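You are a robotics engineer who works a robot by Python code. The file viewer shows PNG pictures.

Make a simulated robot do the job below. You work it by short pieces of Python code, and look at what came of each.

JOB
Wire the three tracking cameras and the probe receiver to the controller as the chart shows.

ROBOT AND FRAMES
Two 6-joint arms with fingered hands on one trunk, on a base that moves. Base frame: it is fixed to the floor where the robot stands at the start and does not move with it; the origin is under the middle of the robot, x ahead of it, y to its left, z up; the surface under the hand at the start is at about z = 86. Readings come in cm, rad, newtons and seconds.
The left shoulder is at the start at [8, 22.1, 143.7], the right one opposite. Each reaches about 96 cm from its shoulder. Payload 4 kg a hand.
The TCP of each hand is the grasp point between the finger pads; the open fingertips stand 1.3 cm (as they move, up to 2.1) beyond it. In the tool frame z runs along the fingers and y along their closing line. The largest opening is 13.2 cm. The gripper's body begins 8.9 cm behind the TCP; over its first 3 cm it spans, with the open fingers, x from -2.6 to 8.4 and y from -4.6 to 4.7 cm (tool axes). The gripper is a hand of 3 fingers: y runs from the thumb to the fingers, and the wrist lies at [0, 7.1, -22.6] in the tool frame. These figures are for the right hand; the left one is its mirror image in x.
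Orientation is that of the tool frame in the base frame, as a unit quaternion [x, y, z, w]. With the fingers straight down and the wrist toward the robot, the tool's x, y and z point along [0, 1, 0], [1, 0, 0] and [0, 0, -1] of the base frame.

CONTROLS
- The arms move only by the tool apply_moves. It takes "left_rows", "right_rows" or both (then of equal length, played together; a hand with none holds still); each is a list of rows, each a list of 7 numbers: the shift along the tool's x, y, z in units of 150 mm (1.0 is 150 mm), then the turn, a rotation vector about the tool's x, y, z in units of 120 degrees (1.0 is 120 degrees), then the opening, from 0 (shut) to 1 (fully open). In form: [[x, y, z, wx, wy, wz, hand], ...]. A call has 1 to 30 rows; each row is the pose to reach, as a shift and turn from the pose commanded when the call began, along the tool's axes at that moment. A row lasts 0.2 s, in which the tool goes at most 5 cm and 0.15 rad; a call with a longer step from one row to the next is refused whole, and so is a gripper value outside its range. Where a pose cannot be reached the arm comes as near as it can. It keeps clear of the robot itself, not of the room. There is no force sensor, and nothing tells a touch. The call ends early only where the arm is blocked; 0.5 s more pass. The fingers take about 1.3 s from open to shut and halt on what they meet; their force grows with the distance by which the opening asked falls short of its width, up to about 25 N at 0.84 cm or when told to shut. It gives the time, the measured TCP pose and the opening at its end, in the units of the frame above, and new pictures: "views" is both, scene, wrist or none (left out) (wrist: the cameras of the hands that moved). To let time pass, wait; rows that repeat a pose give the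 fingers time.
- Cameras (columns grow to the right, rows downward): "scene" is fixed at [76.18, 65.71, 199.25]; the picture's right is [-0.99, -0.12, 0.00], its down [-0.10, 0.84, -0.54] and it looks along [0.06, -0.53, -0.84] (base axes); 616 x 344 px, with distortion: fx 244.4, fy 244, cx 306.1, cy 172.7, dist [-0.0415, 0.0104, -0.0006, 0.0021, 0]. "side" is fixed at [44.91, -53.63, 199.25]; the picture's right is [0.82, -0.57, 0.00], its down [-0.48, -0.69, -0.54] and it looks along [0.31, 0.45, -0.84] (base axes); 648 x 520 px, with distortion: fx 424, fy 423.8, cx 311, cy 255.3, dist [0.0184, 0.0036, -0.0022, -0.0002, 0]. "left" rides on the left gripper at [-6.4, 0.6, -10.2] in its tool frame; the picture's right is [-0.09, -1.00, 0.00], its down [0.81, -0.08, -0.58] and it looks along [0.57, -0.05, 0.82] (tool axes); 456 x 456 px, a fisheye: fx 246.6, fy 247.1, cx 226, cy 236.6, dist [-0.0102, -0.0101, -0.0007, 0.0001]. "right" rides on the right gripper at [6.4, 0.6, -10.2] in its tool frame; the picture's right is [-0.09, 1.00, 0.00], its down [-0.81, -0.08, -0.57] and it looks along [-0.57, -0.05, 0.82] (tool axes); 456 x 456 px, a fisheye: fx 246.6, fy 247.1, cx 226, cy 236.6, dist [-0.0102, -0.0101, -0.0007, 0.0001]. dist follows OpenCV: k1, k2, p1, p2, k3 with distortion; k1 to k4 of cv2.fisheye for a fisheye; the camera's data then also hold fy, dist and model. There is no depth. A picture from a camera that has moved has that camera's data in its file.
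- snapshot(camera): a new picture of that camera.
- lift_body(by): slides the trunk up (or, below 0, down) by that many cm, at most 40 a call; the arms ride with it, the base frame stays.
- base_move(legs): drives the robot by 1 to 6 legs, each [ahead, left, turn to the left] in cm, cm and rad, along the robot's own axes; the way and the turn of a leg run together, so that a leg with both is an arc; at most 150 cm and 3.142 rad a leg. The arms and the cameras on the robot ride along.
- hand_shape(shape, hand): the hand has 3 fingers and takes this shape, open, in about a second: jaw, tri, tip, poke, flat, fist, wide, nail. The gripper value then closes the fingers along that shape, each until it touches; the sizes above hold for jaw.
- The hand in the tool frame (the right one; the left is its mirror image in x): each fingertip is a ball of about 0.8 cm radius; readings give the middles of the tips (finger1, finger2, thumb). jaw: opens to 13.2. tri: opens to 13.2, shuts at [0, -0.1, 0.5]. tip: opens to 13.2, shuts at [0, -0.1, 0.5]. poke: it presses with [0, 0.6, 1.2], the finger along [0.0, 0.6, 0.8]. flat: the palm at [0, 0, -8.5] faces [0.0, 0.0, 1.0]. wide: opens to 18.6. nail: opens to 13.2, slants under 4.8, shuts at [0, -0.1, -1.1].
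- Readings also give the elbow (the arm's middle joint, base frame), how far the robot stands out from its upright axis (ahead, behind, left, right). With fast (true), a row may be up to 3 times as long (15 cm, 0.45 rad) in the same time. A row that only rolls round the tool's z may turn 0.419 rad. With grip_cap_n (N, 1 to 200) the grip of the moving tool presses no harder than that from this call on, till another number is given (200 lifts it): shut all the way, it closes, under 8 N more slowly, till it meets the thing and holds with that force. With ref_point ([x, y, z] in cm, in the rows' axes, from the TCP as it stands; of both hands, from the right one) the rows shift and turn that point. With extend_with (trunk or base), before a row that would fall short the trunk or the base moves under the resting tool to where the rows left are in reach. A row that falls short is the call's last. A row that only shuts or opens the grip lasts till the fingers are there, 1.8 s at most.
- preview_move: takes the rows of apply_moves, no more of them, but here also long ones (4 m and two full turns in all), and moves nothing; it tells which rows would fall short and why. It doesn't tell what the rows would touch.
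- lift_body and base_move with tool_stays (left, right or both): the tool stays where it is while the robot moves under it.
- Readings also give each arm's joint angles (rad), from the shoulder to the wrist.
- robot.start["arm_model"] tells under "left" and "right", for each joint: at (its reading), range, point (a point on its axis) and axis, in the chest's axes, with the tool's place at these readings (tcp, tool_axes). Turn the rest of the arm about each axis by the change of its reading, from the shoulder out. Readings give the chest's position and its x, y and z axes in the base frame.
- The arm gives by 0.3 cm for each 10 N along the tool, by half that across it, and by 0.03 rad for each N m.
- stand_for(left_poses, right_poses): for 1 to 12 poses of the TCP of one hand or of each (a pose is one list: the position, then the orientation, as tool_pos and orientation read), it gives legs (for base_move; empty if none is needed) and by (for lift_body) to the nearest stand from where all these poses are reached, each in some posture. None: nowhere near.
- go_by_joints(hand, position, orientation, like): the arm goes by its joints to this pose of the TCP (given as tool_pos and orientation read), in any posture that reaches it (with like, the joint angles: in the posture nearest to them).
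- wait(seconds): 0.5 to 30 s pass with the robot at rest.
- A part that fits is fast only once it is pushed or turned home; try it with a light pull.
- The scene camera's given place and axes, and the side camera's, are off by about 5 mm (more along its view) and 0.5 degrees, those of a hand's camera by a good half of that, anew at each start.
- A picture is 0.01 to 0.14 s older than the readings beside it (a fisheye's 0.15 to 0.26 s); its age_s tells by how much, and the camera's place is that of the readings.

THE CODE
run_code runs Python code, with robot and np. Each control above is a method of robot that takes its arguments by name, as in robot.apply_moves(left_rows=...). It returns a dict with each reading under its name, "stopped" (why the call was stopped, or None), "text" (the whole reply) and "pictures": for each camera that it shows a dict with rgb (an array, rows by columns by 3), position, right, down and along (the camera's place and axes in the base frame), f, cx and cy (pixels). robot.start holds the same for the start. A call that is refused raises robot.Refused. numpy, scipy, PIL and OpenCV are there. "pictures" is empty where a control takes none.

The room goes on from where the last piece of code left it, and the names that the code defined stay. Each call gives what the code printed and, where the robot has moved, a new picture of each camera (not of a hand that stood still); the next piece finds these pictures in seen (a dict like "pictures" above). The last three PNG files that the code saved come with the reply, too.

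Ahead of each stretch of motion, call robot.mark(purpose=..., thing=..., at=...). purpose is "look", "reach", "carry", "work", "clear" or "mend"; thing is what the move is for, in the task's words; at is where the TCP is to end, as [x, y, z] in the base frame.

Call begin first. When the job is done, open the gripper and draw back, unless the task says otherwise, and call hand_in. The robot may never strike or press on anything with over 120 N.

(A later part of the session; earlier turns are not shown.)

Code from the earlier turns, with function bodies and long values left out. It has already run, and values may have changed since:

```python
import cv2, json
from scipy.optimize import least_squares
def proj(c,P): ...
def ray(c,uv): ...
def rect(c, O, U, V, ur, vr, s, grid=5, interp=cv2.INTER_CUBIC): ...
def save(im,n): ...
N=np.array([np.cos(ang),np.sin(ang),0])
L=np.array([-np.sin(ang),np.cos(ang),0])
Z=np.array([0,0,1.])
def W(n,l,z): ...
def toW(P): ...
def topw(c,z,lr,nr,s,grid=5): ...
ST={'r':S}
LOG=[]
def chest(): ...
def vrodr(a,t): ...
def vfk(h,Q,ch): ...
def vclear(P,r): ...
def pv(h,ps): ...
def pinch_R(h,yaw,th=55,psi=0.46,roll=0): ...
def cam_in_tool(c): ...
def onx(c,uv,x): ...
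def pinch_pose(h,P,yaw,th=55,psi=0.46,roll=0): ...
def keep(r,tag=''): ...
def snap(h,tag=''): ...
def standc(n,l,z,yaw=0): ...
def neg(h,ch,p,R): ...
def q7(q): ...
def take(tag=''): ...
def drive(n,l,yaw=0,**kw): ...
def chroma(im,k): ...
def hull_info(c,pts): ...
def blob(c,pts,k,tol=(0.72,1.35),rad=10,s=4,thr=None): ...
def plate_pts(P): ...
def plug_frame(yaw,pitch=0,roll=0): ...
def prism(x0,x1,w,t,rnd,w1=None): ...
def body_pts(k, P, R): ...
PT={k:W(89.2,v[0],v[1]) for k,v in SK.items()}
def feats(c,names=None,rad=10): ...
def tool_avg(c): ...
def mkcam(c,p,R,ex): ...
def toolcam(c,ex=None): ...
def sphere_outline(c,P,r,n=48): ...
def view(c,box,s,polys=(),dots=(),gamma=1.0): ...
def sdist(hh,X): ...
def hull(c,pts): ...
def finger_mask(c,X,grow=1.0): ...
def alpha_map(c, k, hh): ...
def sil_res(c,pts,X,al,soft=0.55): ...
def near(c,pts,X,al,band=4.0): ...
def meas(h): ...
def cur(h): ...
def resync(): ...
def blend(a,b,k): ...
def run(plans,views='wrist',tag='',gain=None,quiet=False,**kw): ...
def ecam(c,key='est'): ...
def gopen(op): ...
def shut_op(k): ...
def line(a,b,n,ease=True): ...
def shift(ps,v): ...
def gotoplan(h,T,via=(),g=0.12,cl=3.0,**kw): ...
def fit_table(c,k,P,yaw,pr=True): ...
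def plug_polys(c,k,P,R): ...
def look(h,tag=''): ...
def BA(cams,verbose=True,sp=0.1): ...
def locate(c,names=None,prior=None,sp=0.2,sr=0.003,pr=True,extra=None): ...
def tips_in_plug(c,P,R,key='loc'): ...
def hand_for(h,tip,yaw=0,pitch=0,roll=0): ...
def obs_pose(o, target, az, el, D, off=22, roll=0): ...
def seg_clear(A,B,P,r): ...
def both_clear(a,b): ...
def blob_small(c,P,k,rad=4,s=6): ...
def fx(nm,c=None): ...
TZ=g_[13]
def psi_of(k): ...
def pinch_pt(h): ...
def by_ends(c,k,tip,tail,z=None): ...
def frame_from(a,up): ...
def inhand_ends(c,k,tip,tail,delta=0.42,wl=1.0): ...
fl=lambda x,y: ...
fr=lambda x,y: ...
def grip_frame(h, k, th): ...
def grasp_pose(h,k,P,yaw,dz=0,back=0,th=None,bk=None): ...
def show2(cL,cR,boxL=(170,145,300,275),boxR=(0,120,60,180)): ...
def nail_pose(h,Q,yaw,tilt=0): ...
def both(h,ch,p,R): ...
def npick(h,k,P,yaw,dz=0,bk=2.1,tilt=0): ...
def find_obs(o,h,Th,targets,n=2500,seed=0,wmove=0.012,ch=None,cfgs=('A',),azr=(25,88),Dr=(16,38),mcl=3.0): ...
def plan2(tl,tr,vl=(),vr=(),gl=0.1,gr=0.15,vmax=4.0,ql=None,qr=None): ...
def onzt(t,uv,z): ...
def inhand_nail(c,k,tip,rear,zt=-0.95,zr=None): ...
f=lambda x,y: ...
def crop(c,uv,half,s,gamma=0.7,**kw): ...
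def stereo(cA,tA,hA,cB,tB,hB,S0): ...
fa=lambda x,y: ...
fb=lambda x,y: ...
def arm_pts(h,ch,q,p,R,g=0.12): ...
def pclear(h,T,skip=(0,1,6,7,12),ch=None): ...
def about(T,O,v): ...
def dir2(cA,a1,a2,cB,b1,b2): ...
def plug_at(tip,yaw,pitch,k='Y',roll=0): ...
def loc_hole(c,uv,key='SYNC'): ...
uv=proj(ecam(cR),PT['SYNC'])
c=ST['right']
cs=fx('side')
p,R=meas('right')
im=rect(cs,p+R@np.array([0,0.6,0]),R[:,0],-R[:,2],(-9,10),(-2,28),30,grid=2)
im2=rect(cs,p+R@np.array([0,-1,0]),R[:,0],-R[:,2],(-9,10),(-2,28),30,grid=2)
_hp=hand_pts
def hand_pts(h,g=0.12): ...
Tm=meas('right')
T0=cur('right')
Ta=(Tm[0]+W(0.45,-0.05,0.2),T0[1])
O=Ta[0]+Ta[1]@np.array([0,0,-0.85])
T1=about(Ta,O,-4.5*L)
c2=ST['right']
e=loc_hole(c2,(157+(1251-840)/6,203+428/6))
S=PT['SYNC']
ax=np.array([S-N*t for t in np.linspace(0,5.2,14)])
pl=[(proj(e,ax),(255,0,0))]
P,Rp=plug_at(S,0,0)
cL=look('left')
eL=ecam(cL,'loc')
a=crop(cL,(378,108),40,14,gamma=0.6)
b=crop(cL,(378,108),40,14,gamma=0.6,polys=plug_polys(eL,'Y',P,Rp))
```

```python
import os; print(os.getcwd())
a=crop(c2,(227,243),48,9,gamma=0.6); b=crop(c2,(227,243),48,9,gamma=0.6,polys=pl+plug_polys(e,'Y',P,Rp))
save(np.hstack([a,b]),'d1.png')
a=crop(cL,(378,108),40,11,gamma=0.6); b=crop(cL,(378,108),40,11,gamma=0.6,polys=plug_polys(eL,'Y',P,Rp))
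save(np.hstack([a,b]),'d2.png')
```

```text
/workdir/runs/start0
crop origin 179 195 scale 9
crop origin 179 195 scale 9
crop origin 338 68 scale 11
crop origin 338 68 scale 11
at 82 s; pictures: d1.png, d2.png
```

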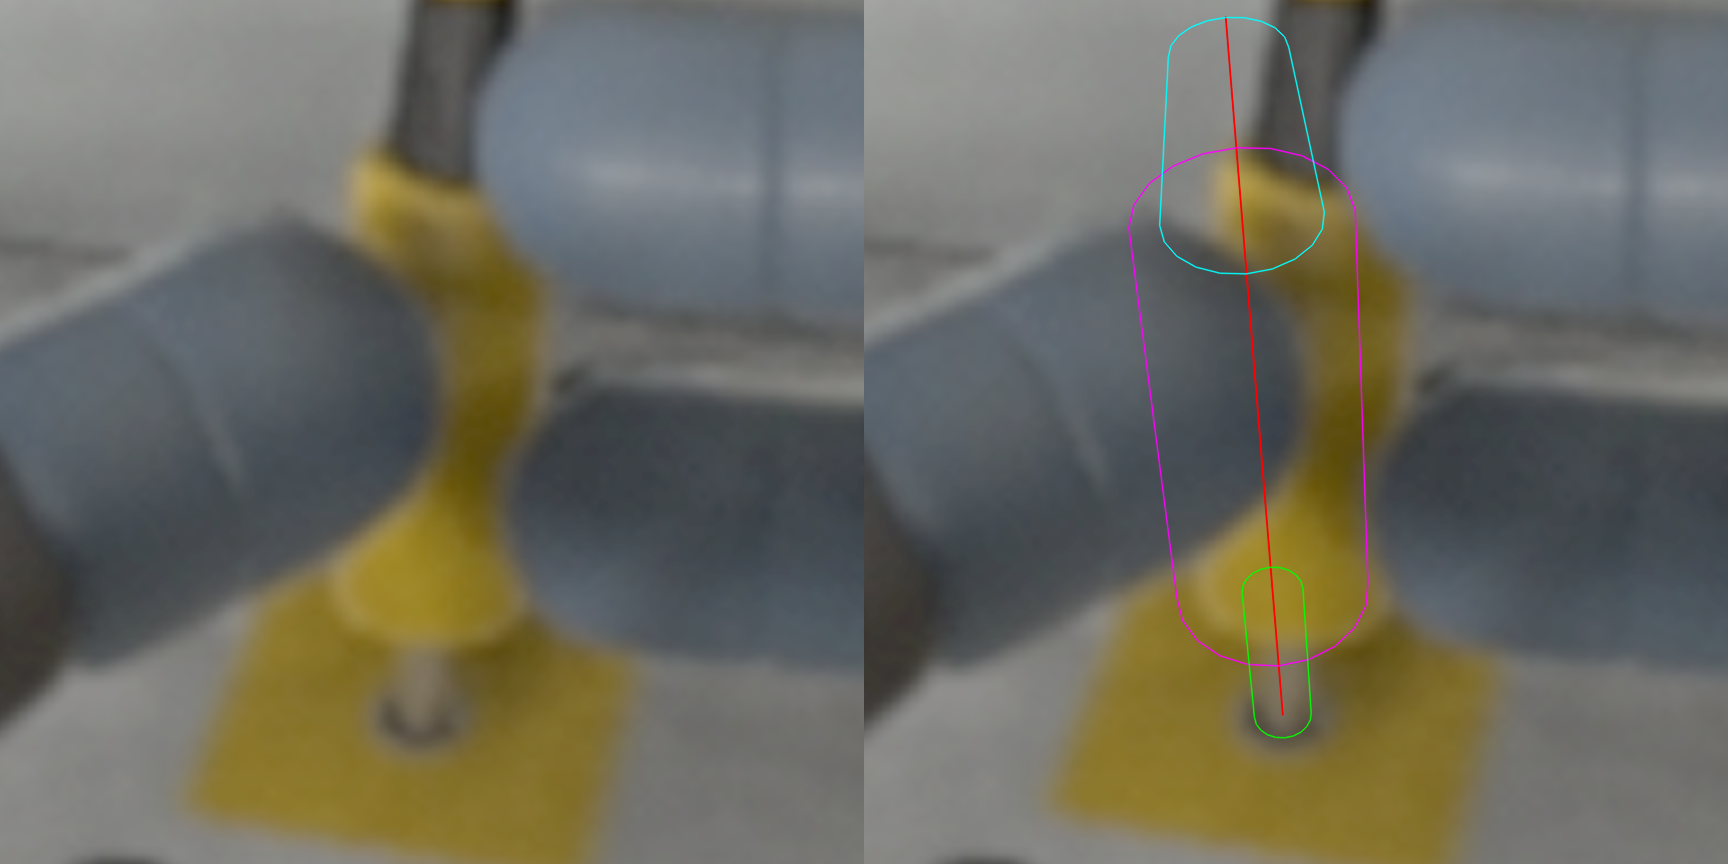

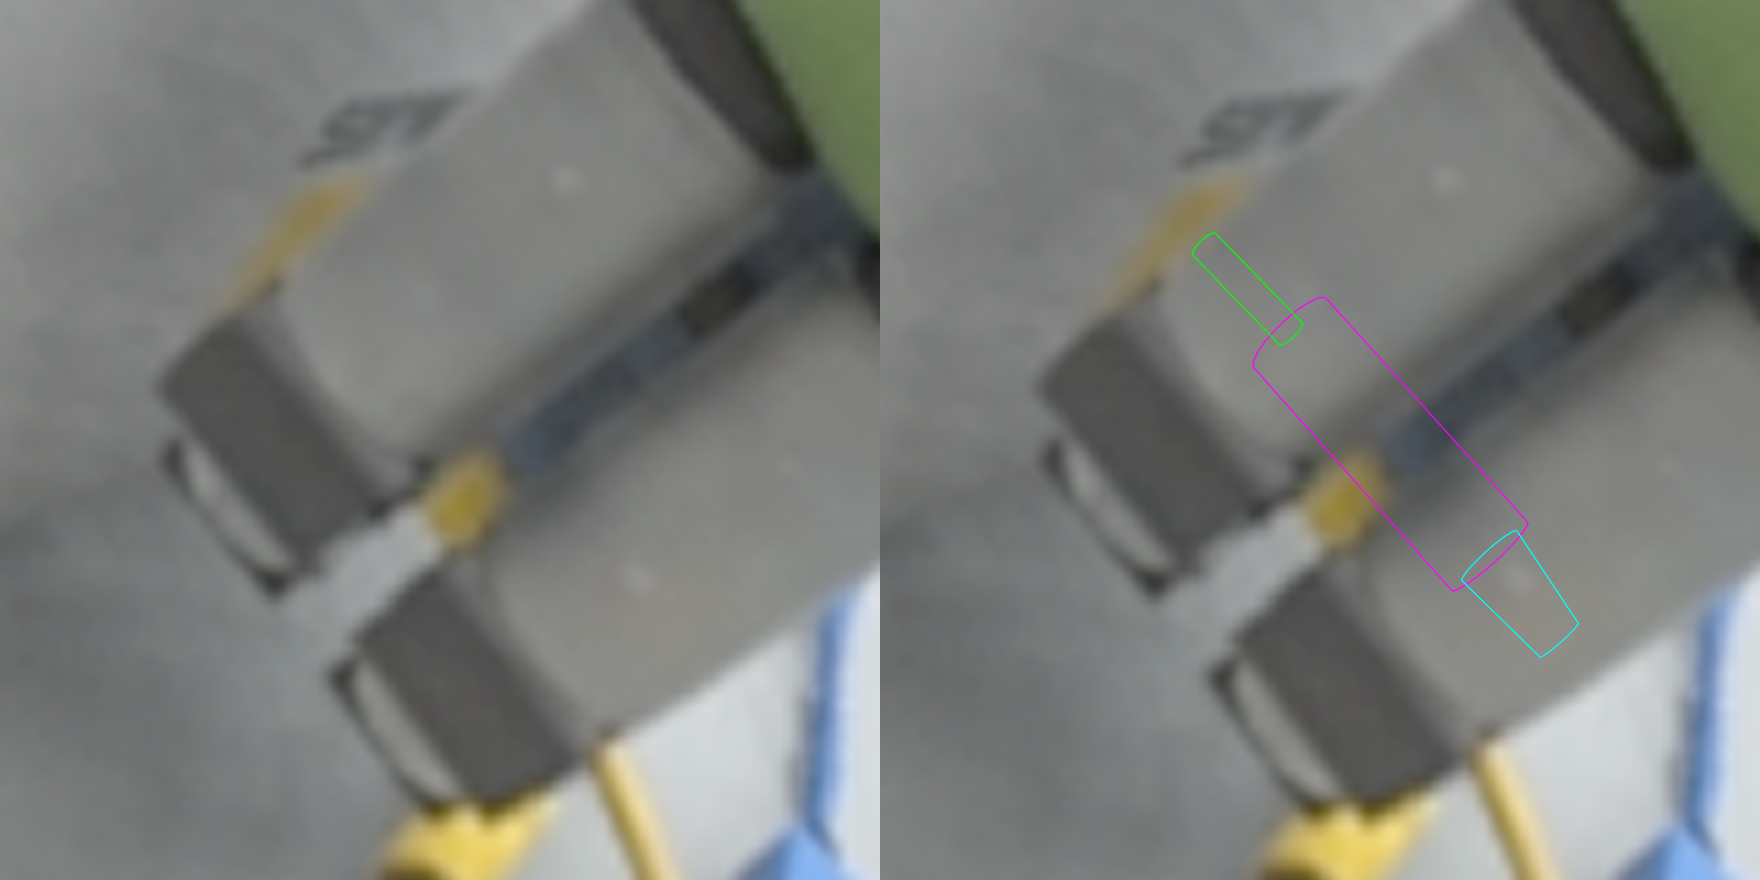

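```python
uR=np.array([179+(1328-864)/9,195+10/9]); uL=np.array([338+(1325-880)/11,68+535/11])
def f(x):
    d=plug_frame(x[0],x[1])[:,0]
    def dist(c,u):
        v=ray(c,u); n=np.cross(d,v); n/=np.linalg.norm(n); return (S-c['position'])@n
    return [dist(e,uR),abs(dist(eL,uL))-0.55]
o=least_squares(f,[-4,6]); print(o.x)
P,Rp=plug_at(S,*o.x); pm,Rm=c2['loc']; print('plug mid in tool',(Rm.T@(P-pm)).round(2),'dir',(Rm.T@Rp[:,0]).round(3),'tip',(Rm.T@(S-pm)).round(2))
save(np.hstack([crop(c2,(227,243),48,9,gamma=0.6,polys=plug_polys(e,'Y',P,Rp)),cv2.resize(crop(cL,(378,108),40,11,gamma=0.6,polys=plug_polys(eL,'Y',P,Rp)),(864,864))]),'d1.png')
```

```text
[-2.54154151 13.01369235]
plug mid in tool [-0.47 -0.07 -0.35] dir [-0.989 -0.145 -0.041] tip [-3.04 -0.45 -0.46]
crop origin 179 195 scale 9
crop origin 338 68 scale 11
at 82 s; pictures: d1.png
```

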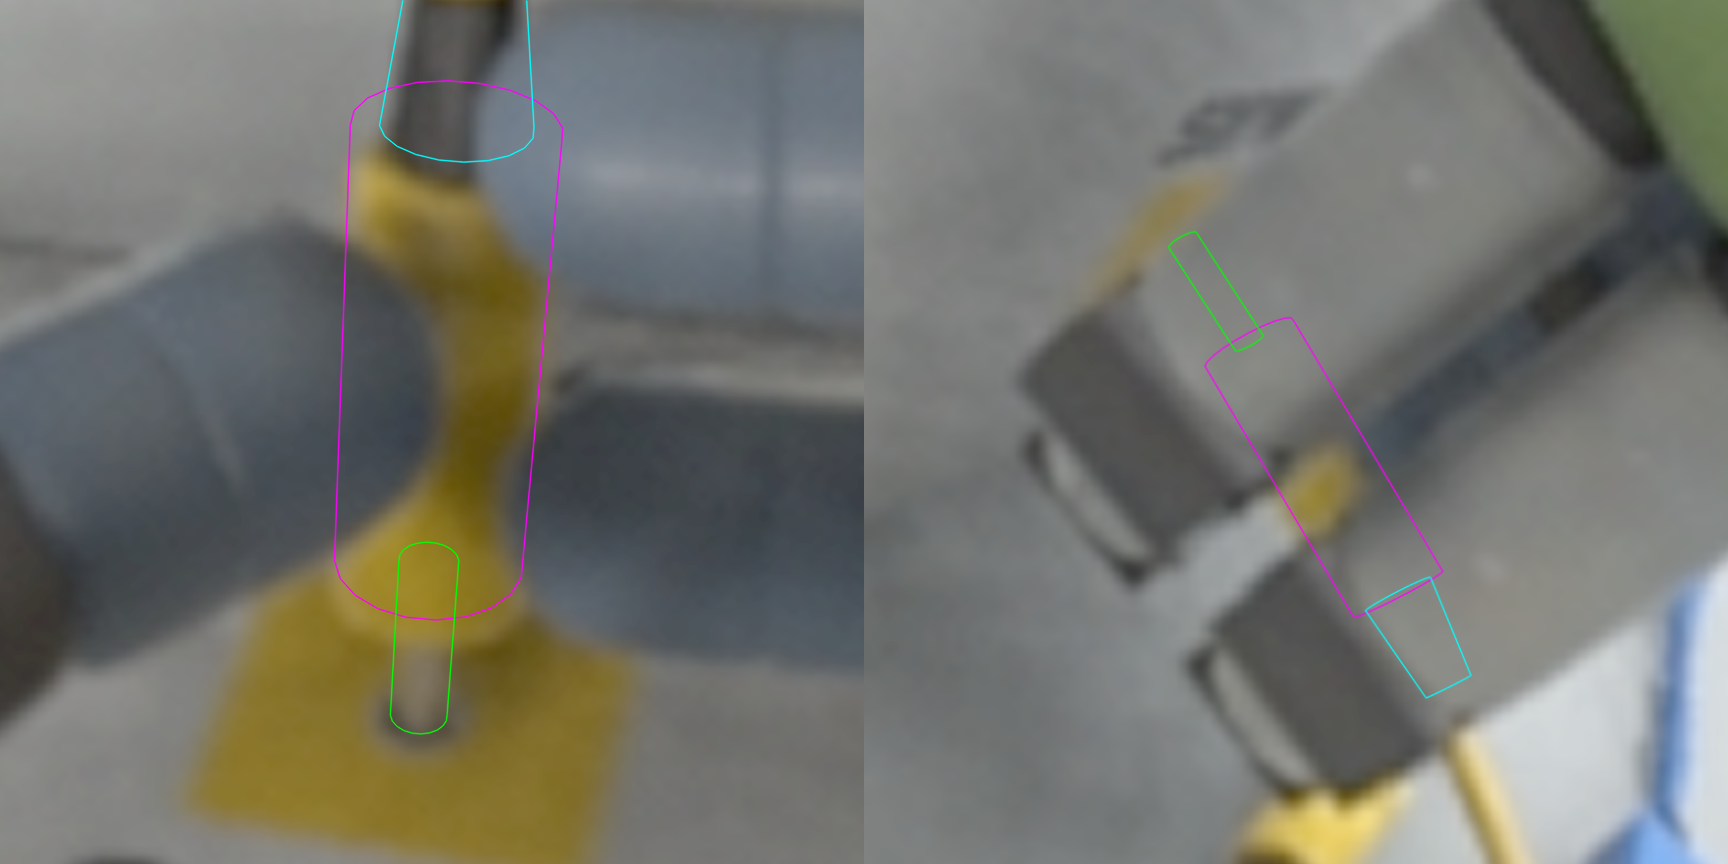

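```python
Ls=[(i,x) for i,x in enumerate(LOG) if x['name']=='right' and 'tool' in x]
sel=[];last=None
for i,x in Ls[-60:]:
    key=tuple(np.round(x['tool'][0],1))
    if last is None or np.linalg.norm(np.array(key)-last)>0.01: sel.append((i,x))
    last=np.array(key)
sel=sel[-14:]
for i,x in sel:
    p_,R_=x['tool']; print(i,x.get('tag'),toW(p_).round(2),'lean',np.degrees(np.arcsin(R_[:,2]@N)).round(1),x['tips'].round(2).tolist())
ims=[]
for i,x in sel[-12:]:
    im=view(x,(207,195,247,300),7,gamma=0.6); cv2.putText(im,str(i),(5,20),0,0.7,(255,0,0),2); ims.append(im)
save(np.hstack(ims[:6]),'d1.png'); save(np.hstack(ims[6:]),'d2.png')
```

```text
62 preY3b [62.73 27.73 88.42] lean 0.1 [[1.22, 1.99, -1.14], [-1.22, 2.02, -1.08], [-0.01, -2.14, -1.18]]
63 nail_down [62.61 27.73 85.65] lean 0.0 [[1.2, 1.68, -1.15], [-1.16, 1.61, -1.16], [0.0, -1.82, -1.17]]
64 nail_shut [62.59 27.68 85.6 ] lean 0.0 [[1.21, 1.03, -1.06], [-1.24, 1.09, -1.16], [-0.03, -1.23, -1.31]]
66 nail_press [62.74 27.69 85.69] lean 0.1 [[1.21, 1.03, -1.06], [-1.24, 1.09, -1.16], [0.0, -1.07, -1.25]]
67 nail_lift [62.7  27.83 89.37] lean 0.0 [[1.21, 0.97, -1.02], [-1.23, 1.05, -1.14], [-0.01, -1.22, -1.16]]
69 preSYNC5 [85.39 17.44 88.33] lean 13.0 [[1.18, 0.96, -1.14], [-1.23, 1.05, -1.14], [-0.01, -1.22, -1.16]]
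71 enter [86.41 17.64 88.15] lean 13.0 [[1.18, 0.96, -1.14], [-1.23, 1.05, -1.14], [0.0, -1.25, -1.32]]
73 enter2 [86.44 17.56 88.21] lean 12.6 [[1.2, 0.96, -1.05], [-1.22, 0.94, -1.02], [-0.01, -1.03, -1.33]]
76 enter2 [86.79 17.58 88.53] lean 13.0 [[1.2, 0.96, -1.05], [-1.22, 0.94, -1.02], [-0.01, -1.03, -1.33]]
79 enter3 [86.34 17.3  88.4 ] lean 5.9 [[1.2, 0.96, -1.05], [-1.15, 0.87, -1.1], [-0.01, -1.03, -1.33]]
81 level [86.18 17.54 88.81] lean 5.9 [[1.15, 0.94, -1.18], [-1.17, 0.93, -1.03], [-0.06, -0.99, -1.22]]
85 push [86.33 17.36 88.84] lean 5.6 [[1.15, 0.94, -1.18], [-1.25, 0.85, -1.05], [-0.06, -0.99, -1.22]]
87 push [86.94 17.28 89.06] lean 6.0 [[1.15, 0.94, -1.18], [-1.25, 0.85, -1.05], [-0.06, -0.99, -1.22]]
91 push [86.38 17.34 88.84] lean 9.7 [[1.16, 1.01, -0.97], [-1.2, 1.03, -0.97], [-0.02, -0.98, -1.27]]
at 82 s; pictures: d1.png, d2.png
```

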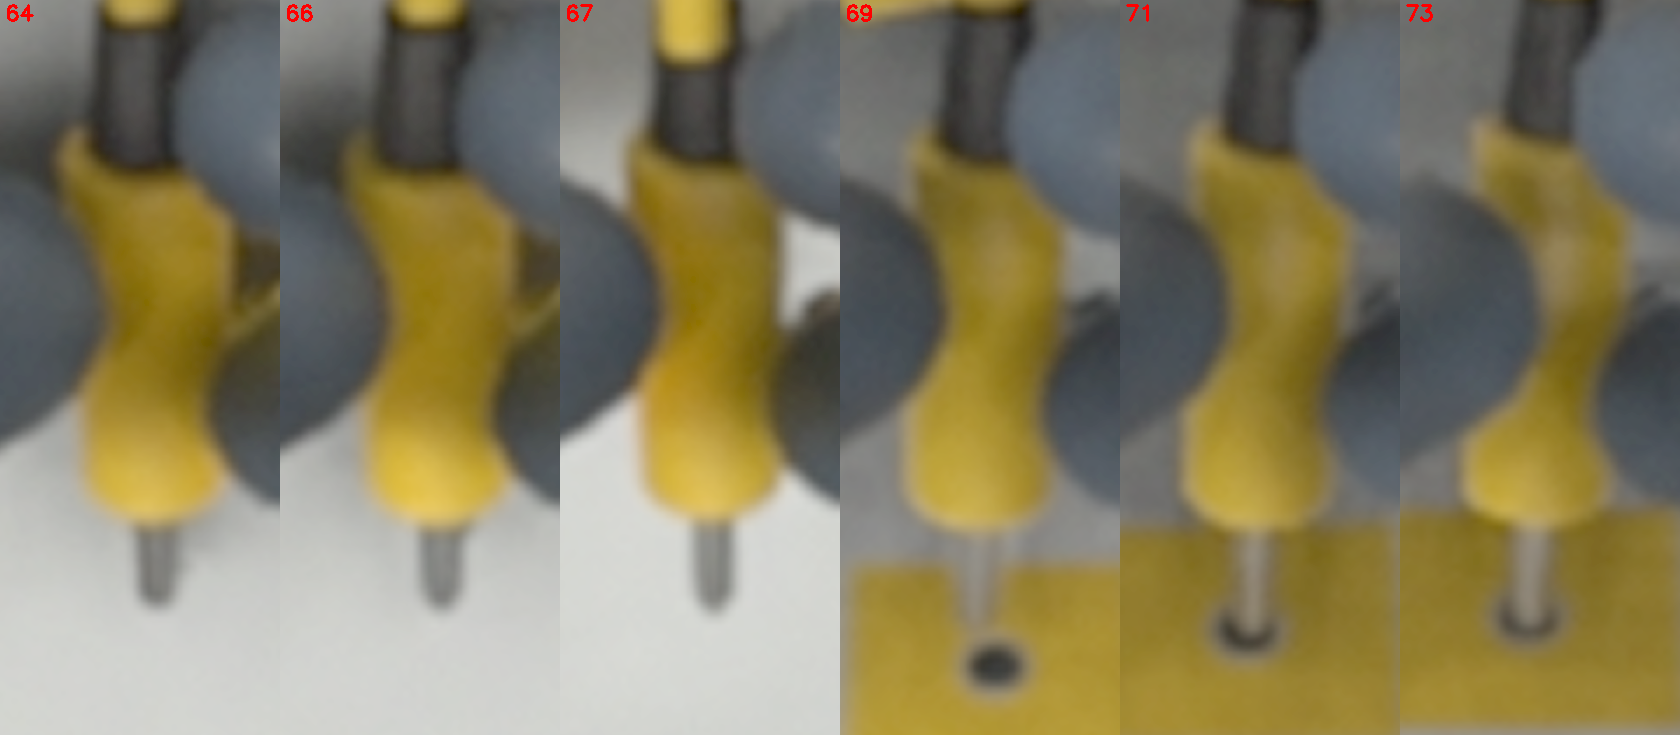

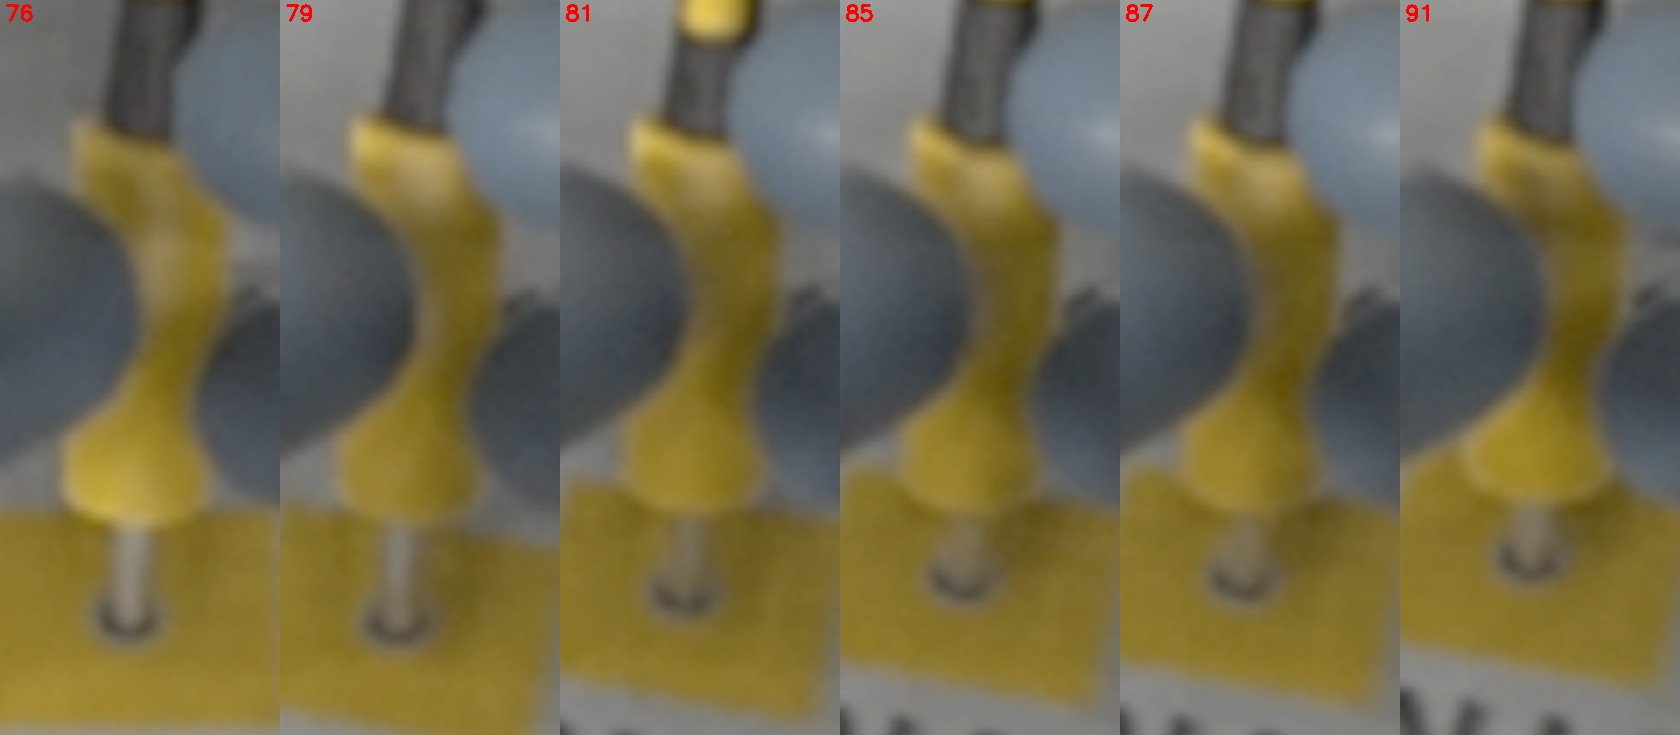

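```python
T0=cur('right'); T1=shift(about(T0,S,3*Z),W(0.1,0,0.42)); print(pclear('right',T1),toW(T1[0]).round(2))
robot.mark(purpose='work',thing='yellow sync plug into SYNC',at=T1[0].tolist())
r=run({'right':(line(T0,T1,4,False),0)},tag='push',grip_cap_n=7)
c3=ST['right']; cL=look('left'); locate(cL,['P3','D1','D2','D3']); eL=ecam(cL,'loc')
save(np.hstack([view(x,(200,195,254,300),7,gamma=0.6) for x in (c2,c3)]+[cv2.resize(crop(cL,(378,108),40,9,gamma=0.6,polys=plug_polys(eL,'Y',*plug_at(S,0,0))),(735,735))]),'d1.png')
```

```text
(0.2, 1, 24, np.float64(0.25)) [86.95 17.18 89.47]
right W [86.41 17.3  89.15] err [-0.54  0.12 -0.32] [-0.1  0.6  0.2] open 0.21 [[1.16, 1.01, -0.97], [-1.2, 1.03, -0.97], [-0.02, -0.98, -1.27]] t 83.5
locate: shift [-0.04  0.16  0.  ] sd [0.02 0.02 0.03] rot [-0.23 -0.05  0.25] {'P3': 0.1, 'D1': 0.1, 'D2': 0.1, 'D3': 0.2}
crop origin 338 68 scale 9
at 84 s; pictures: scene, right, side, d1.png
```

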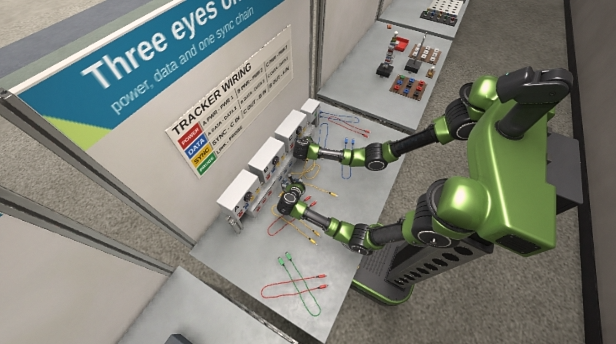

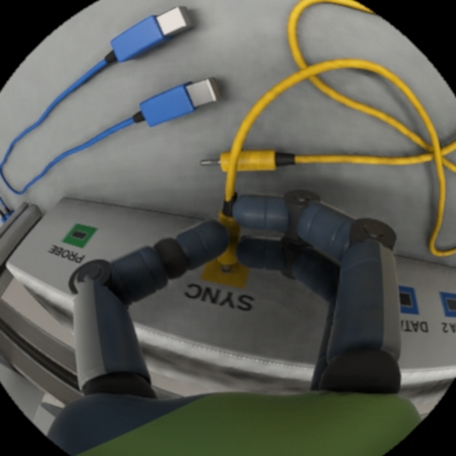

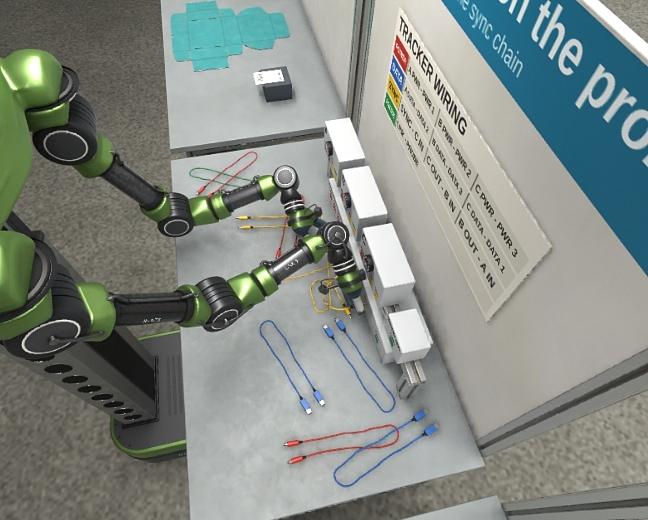

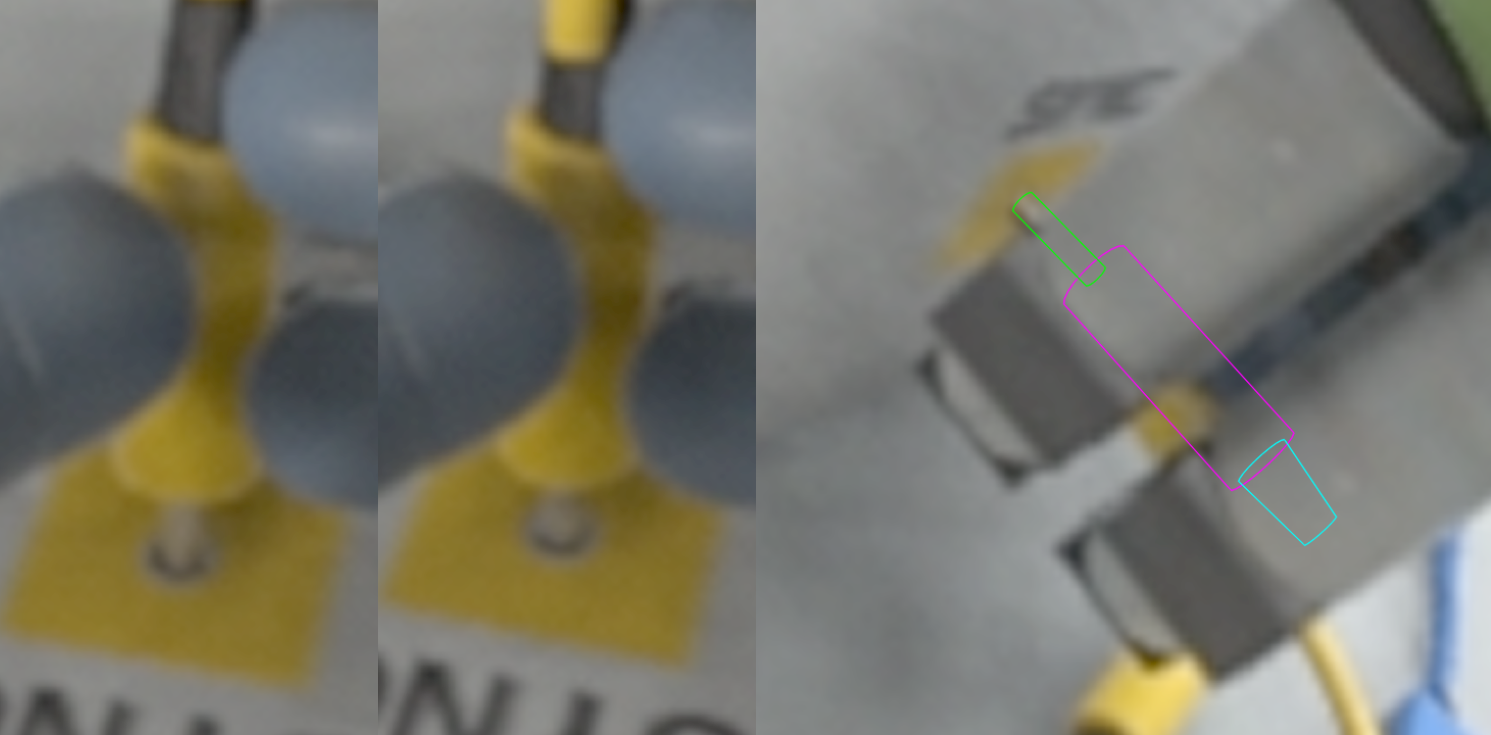

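```python
T0=cur('right'); T1=shift(about(T0,T0[0],-1.0*L),W(0.2,0,0.38)); print(pclear('right',T1),toW(T1[0]).round(2))
robot.mark(purpose='work',thing='yellow sync plug into SYNC',at=T1[0].tolist())
r=run({'right':(line(T0,T1,4,False),0)},tag='push',grip_cap_n=7)
c4=ST['right']; cL=look('left'); locate(cL,['P3','D1','D2','D3']); eL=ecam(cL,'loc')
save(np.hstack([view(x,(200,195,254,300),7,gamma=0.6) for x in (c3,c4)]+[cv2.resize(crop(cL,(378,108),40,9,gamma=0.6,polys=plug_polys(eL,'Y',*plug_at(S,0,0))),(735,735))]),'d1.png')
```

```text
(0.2, 1, 24, np.float64(0.25)) [87.15 17.18 89.85]
right W [86.77 17.31 89.7 ] err [-0.37  0.13 -0.15] [-0.1  0.5  0.4] open 0.2 [[1.17, 0.9, -1.14], [-1.2, 1.03, -0.97], [-0.02, -0.98, -1.27]] t 84.9
locate: shift [ 0.01  0.17 -0.03] sd [0.02 0.02 0.03] rot [-0.23 -0.04  0.26] {'P3': 0.1, 'D1': 0.1, 'D2': 0.1, 'D3': 0.2}
crop origin 338 68 scale 9
at 85 s; pictures: scene, right, side, d1.png
```

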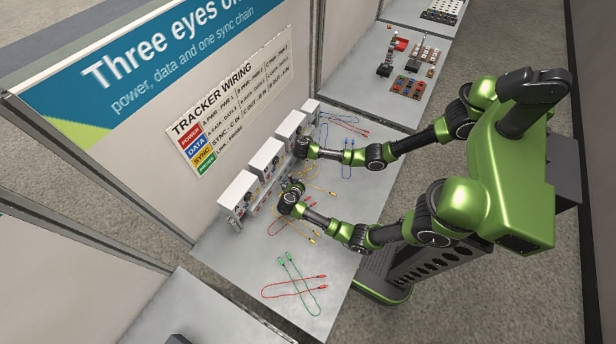

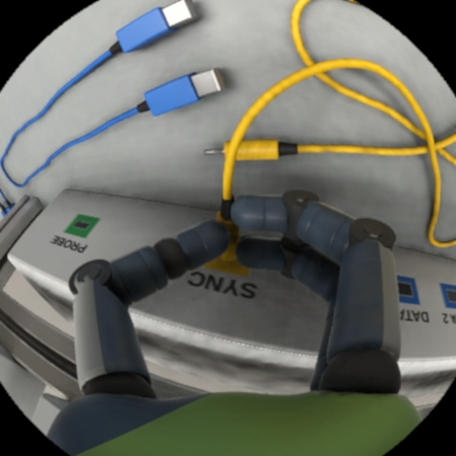

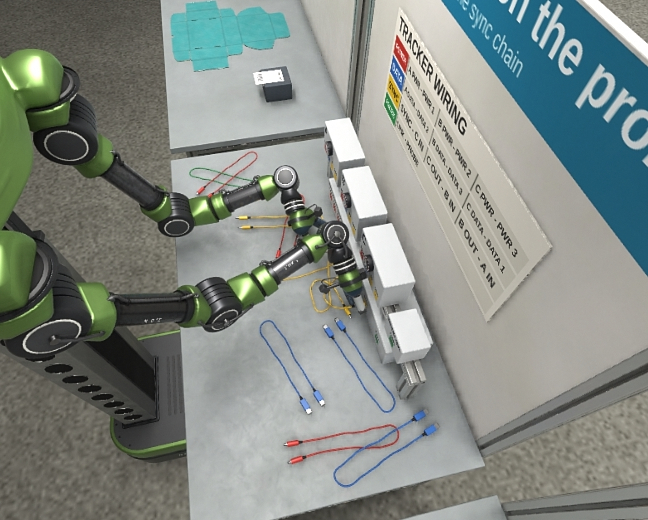

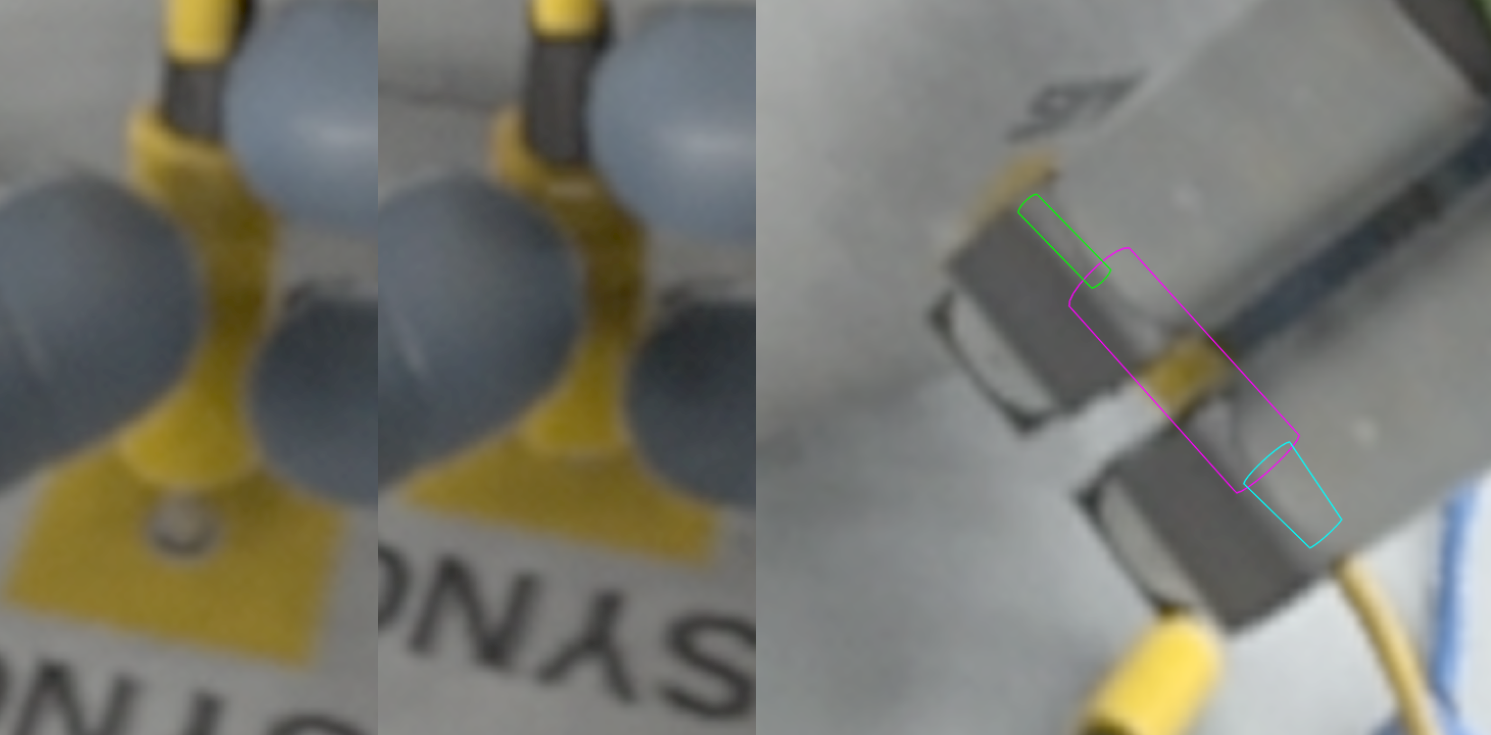

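```python
T0=cur('right'); T1=shift(about(T0,T0[0],-1.0*L),W(0.55,0,-0.05)); print(pclear('right',T1),toW(T1[0]).round(2))
robot.mark(purpose='work',thing='yellow sync plug into SYNC',at=T1[0].tolist())
r=run({'right':(line(T0,T1,3,False),0)},tag='push',grip_cap_n=7)
c5=ST['right']; cL=look('left'); locate(cL,['P3','D1','D2','D3']); eL=ecam(cL,'loc')
save(np.hstack([view(x,(200,195,254,300),7,gamma=0.6) for x in (c4,c5)]+[cv2.resize(crop(cL,(378,108),40,9,gamma=0.6,polys=plug_polys(eL,'Y',*plug_at(S+1.2*N,0,0))),(735,735))]),'d1.png')
```

```text
(-0.1, 1, 24, np.float64(0.27)) [87.7  17.18 89.8 ]
right W [87.05 17.33 89.58] err [-0.64  0.15 -0.21] [-0.1  0.8  0.4] open 0.21 [[1.17, 0.9, -1.14], [-1.21, 0.87, -0.96], [-0.02, -0.98, -1.27]] t 85.8
locate: shift [-0.06  0.15  0.01] sd [0.02 0.02 0.03] rot [-0.21 -0.03  0.26] {'P3': 0.1, 'D1': 0.1, 'D2': 0.1, 'D3': 0.1}
crop origin 338 68 scale 9
at 86 s; pictures: scene, side, d1.png
```

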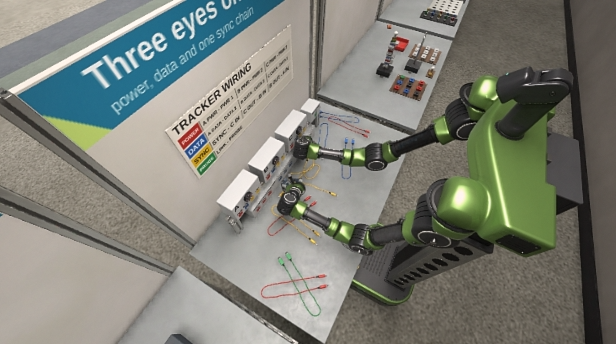

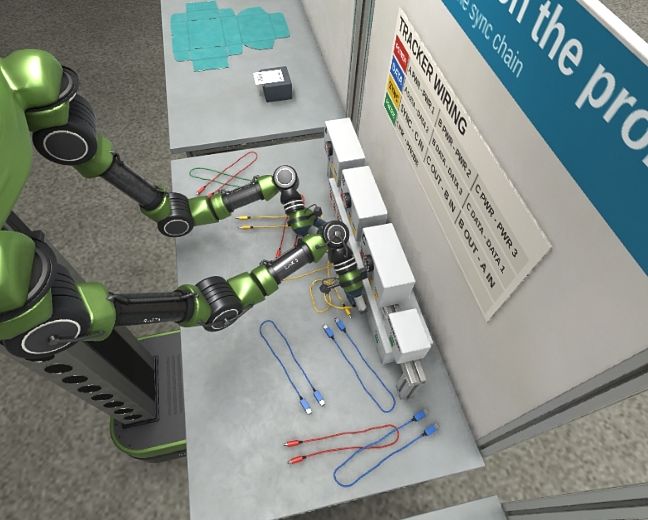

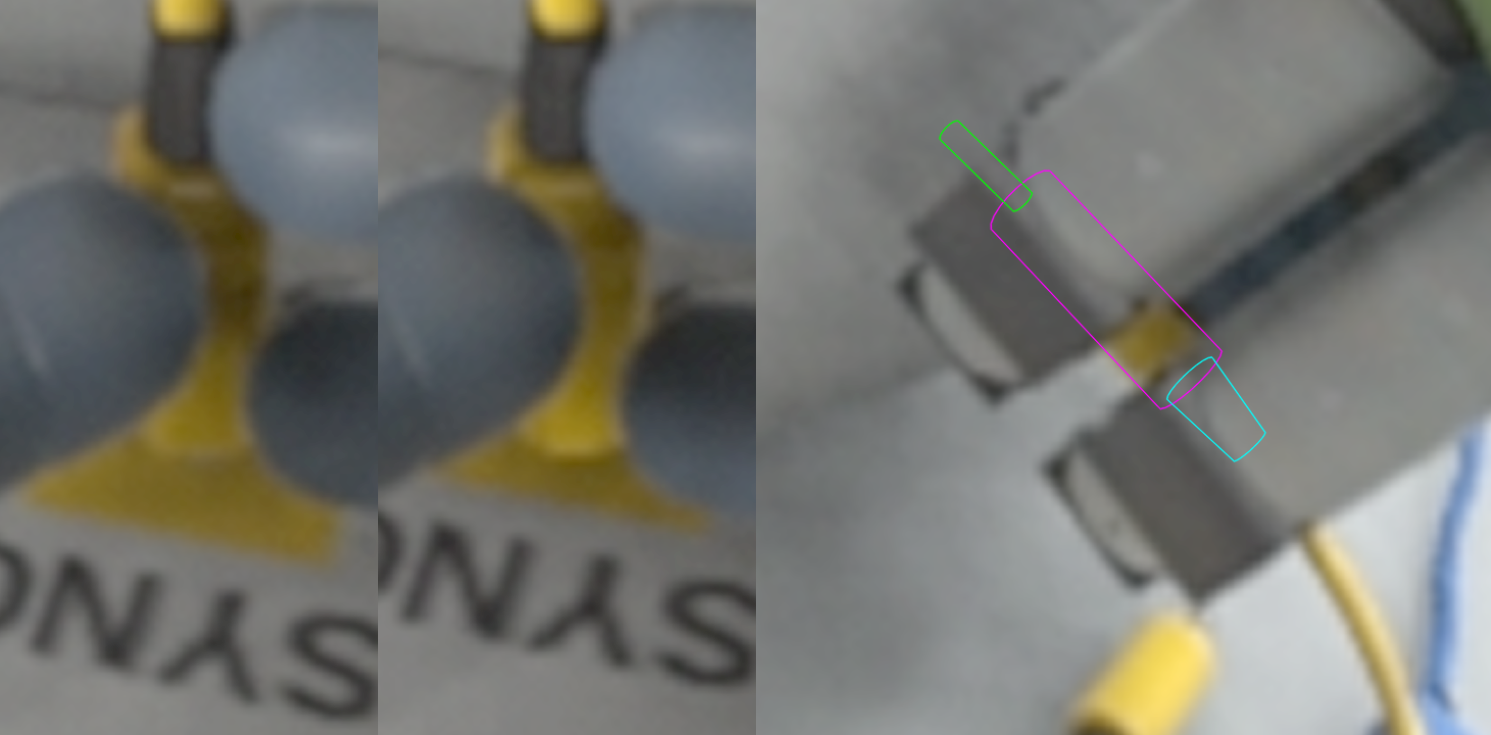

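```python
T0=cur('right'); T1=shift(T0,W(-0.95,0,-0.08))
robot.mark(purpose='work',thing='light pull on the yellow plug in SYNC',at=T1[0].tolist())
r=run({'right':(line(T0,T1,3,False),0)},tag='pull',grip_cap_n=4)
c6=ST['right']
save(np.hstack([view(x,(200,195,254,300),7,gamma=0.6) for x in (c5,c6)]),'d1.png')
```

```text
right W [86.83 17.35 89.63] err [ 0.08  0.16 -0.09] [-0.1  0.3  0.4] open 0.21 [[1.17, 0.9, -1.14], [-1.21, 0.87, -0.96], [-0.02, -0.98, -1.27]] t 86.9
at 87 s; pictures: scene, side, d1.png
```

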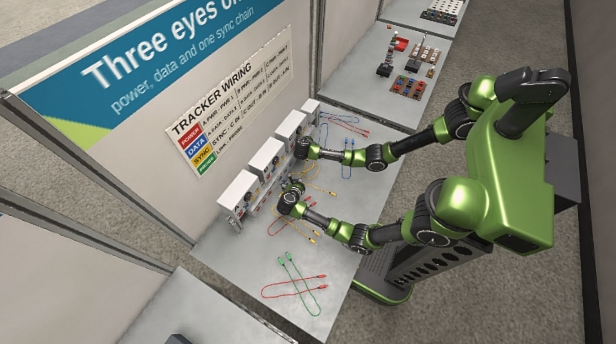

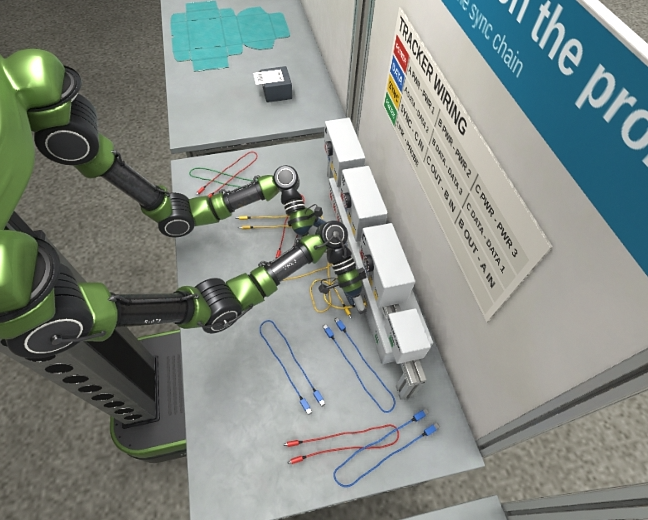

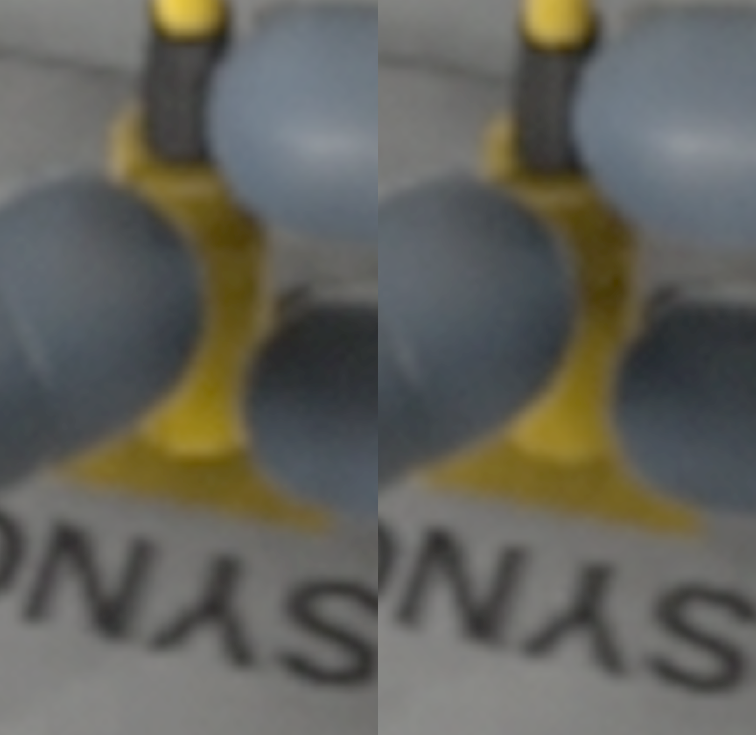

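```python
T0=cur('right'); T1=shift(T0,W(-0.35,0,0))
r=run({'right':(line(T0,T1,2,False),0)},tag='pull',grip_cap_n=4)
c7=ST['right']
save(np.hstack([view(x,(200,195,254,300),7,gamma=0.6) for x in (c5,c6,c7)]),'d1.png')
```

```text
right W [86.4  17.42 89.64] err [ 0.01  0.23 -0.08] [ 0.  -0.   0.3] open 0.21 [[1.14, 0.79, -1.12], [-1.15, 0.91, -1.06], [-0.02, -0.98, -1.27]] t 87.9
at 88 s; pictures: scene, right, side, d1.png
```

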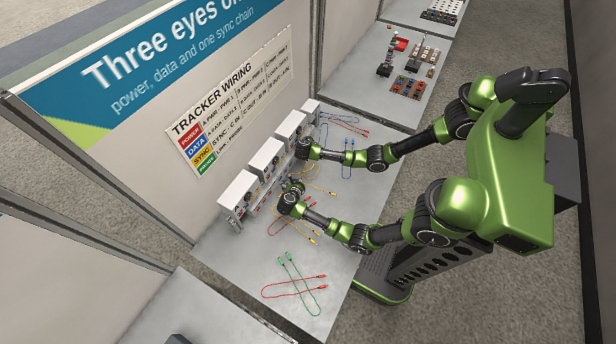

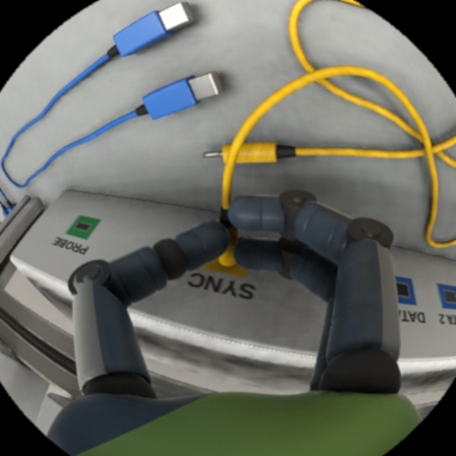

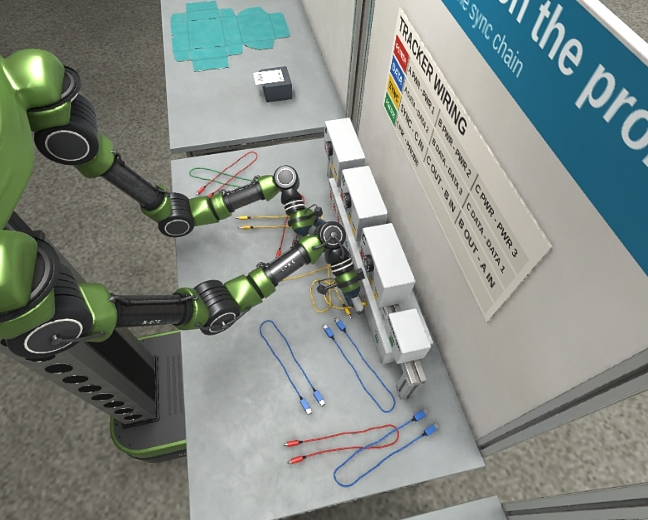

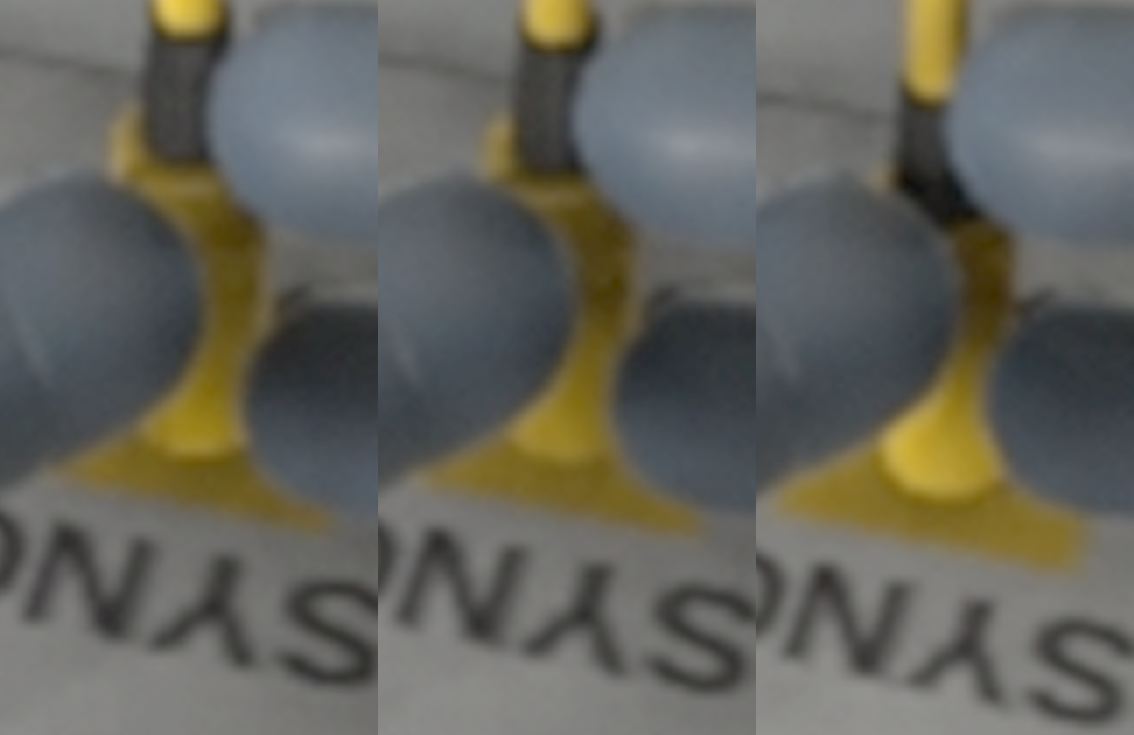

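```python
DONE={'SYNC':'Y3b'}
take('x'); cL=look('left'); locate(cL,['P3','D1','D2','D3']); eL=ecam(cL,'loc'); cR=look('right'); eR=ecam(cR,'est')
a=topw(eL,TZ+0.2,(62,2),(92,54),15); b=topw(eR,TZ+0.2,(62,2),(92,54),15); c_=topw(fx('side'),TZ+0.2,(62,2),(92,54),15); d_=topw(fx('scene'),TZ+0.2,(62,2),(92,54),15)
save(np.vstack([np.hstack([a,b]),np.hstack([c_,d_])]),'d1.png')
```

```text
locate: shift [ 0.03  0.16 -0.07] sd [0.02 0.02 0.03] rot [-0.21  0.02  0.27] {'P3': 0.1, 'D1': 0.1, 'D2': 0.1, 'D3': 0.2}
at 88 s; pictures: d1.png
```

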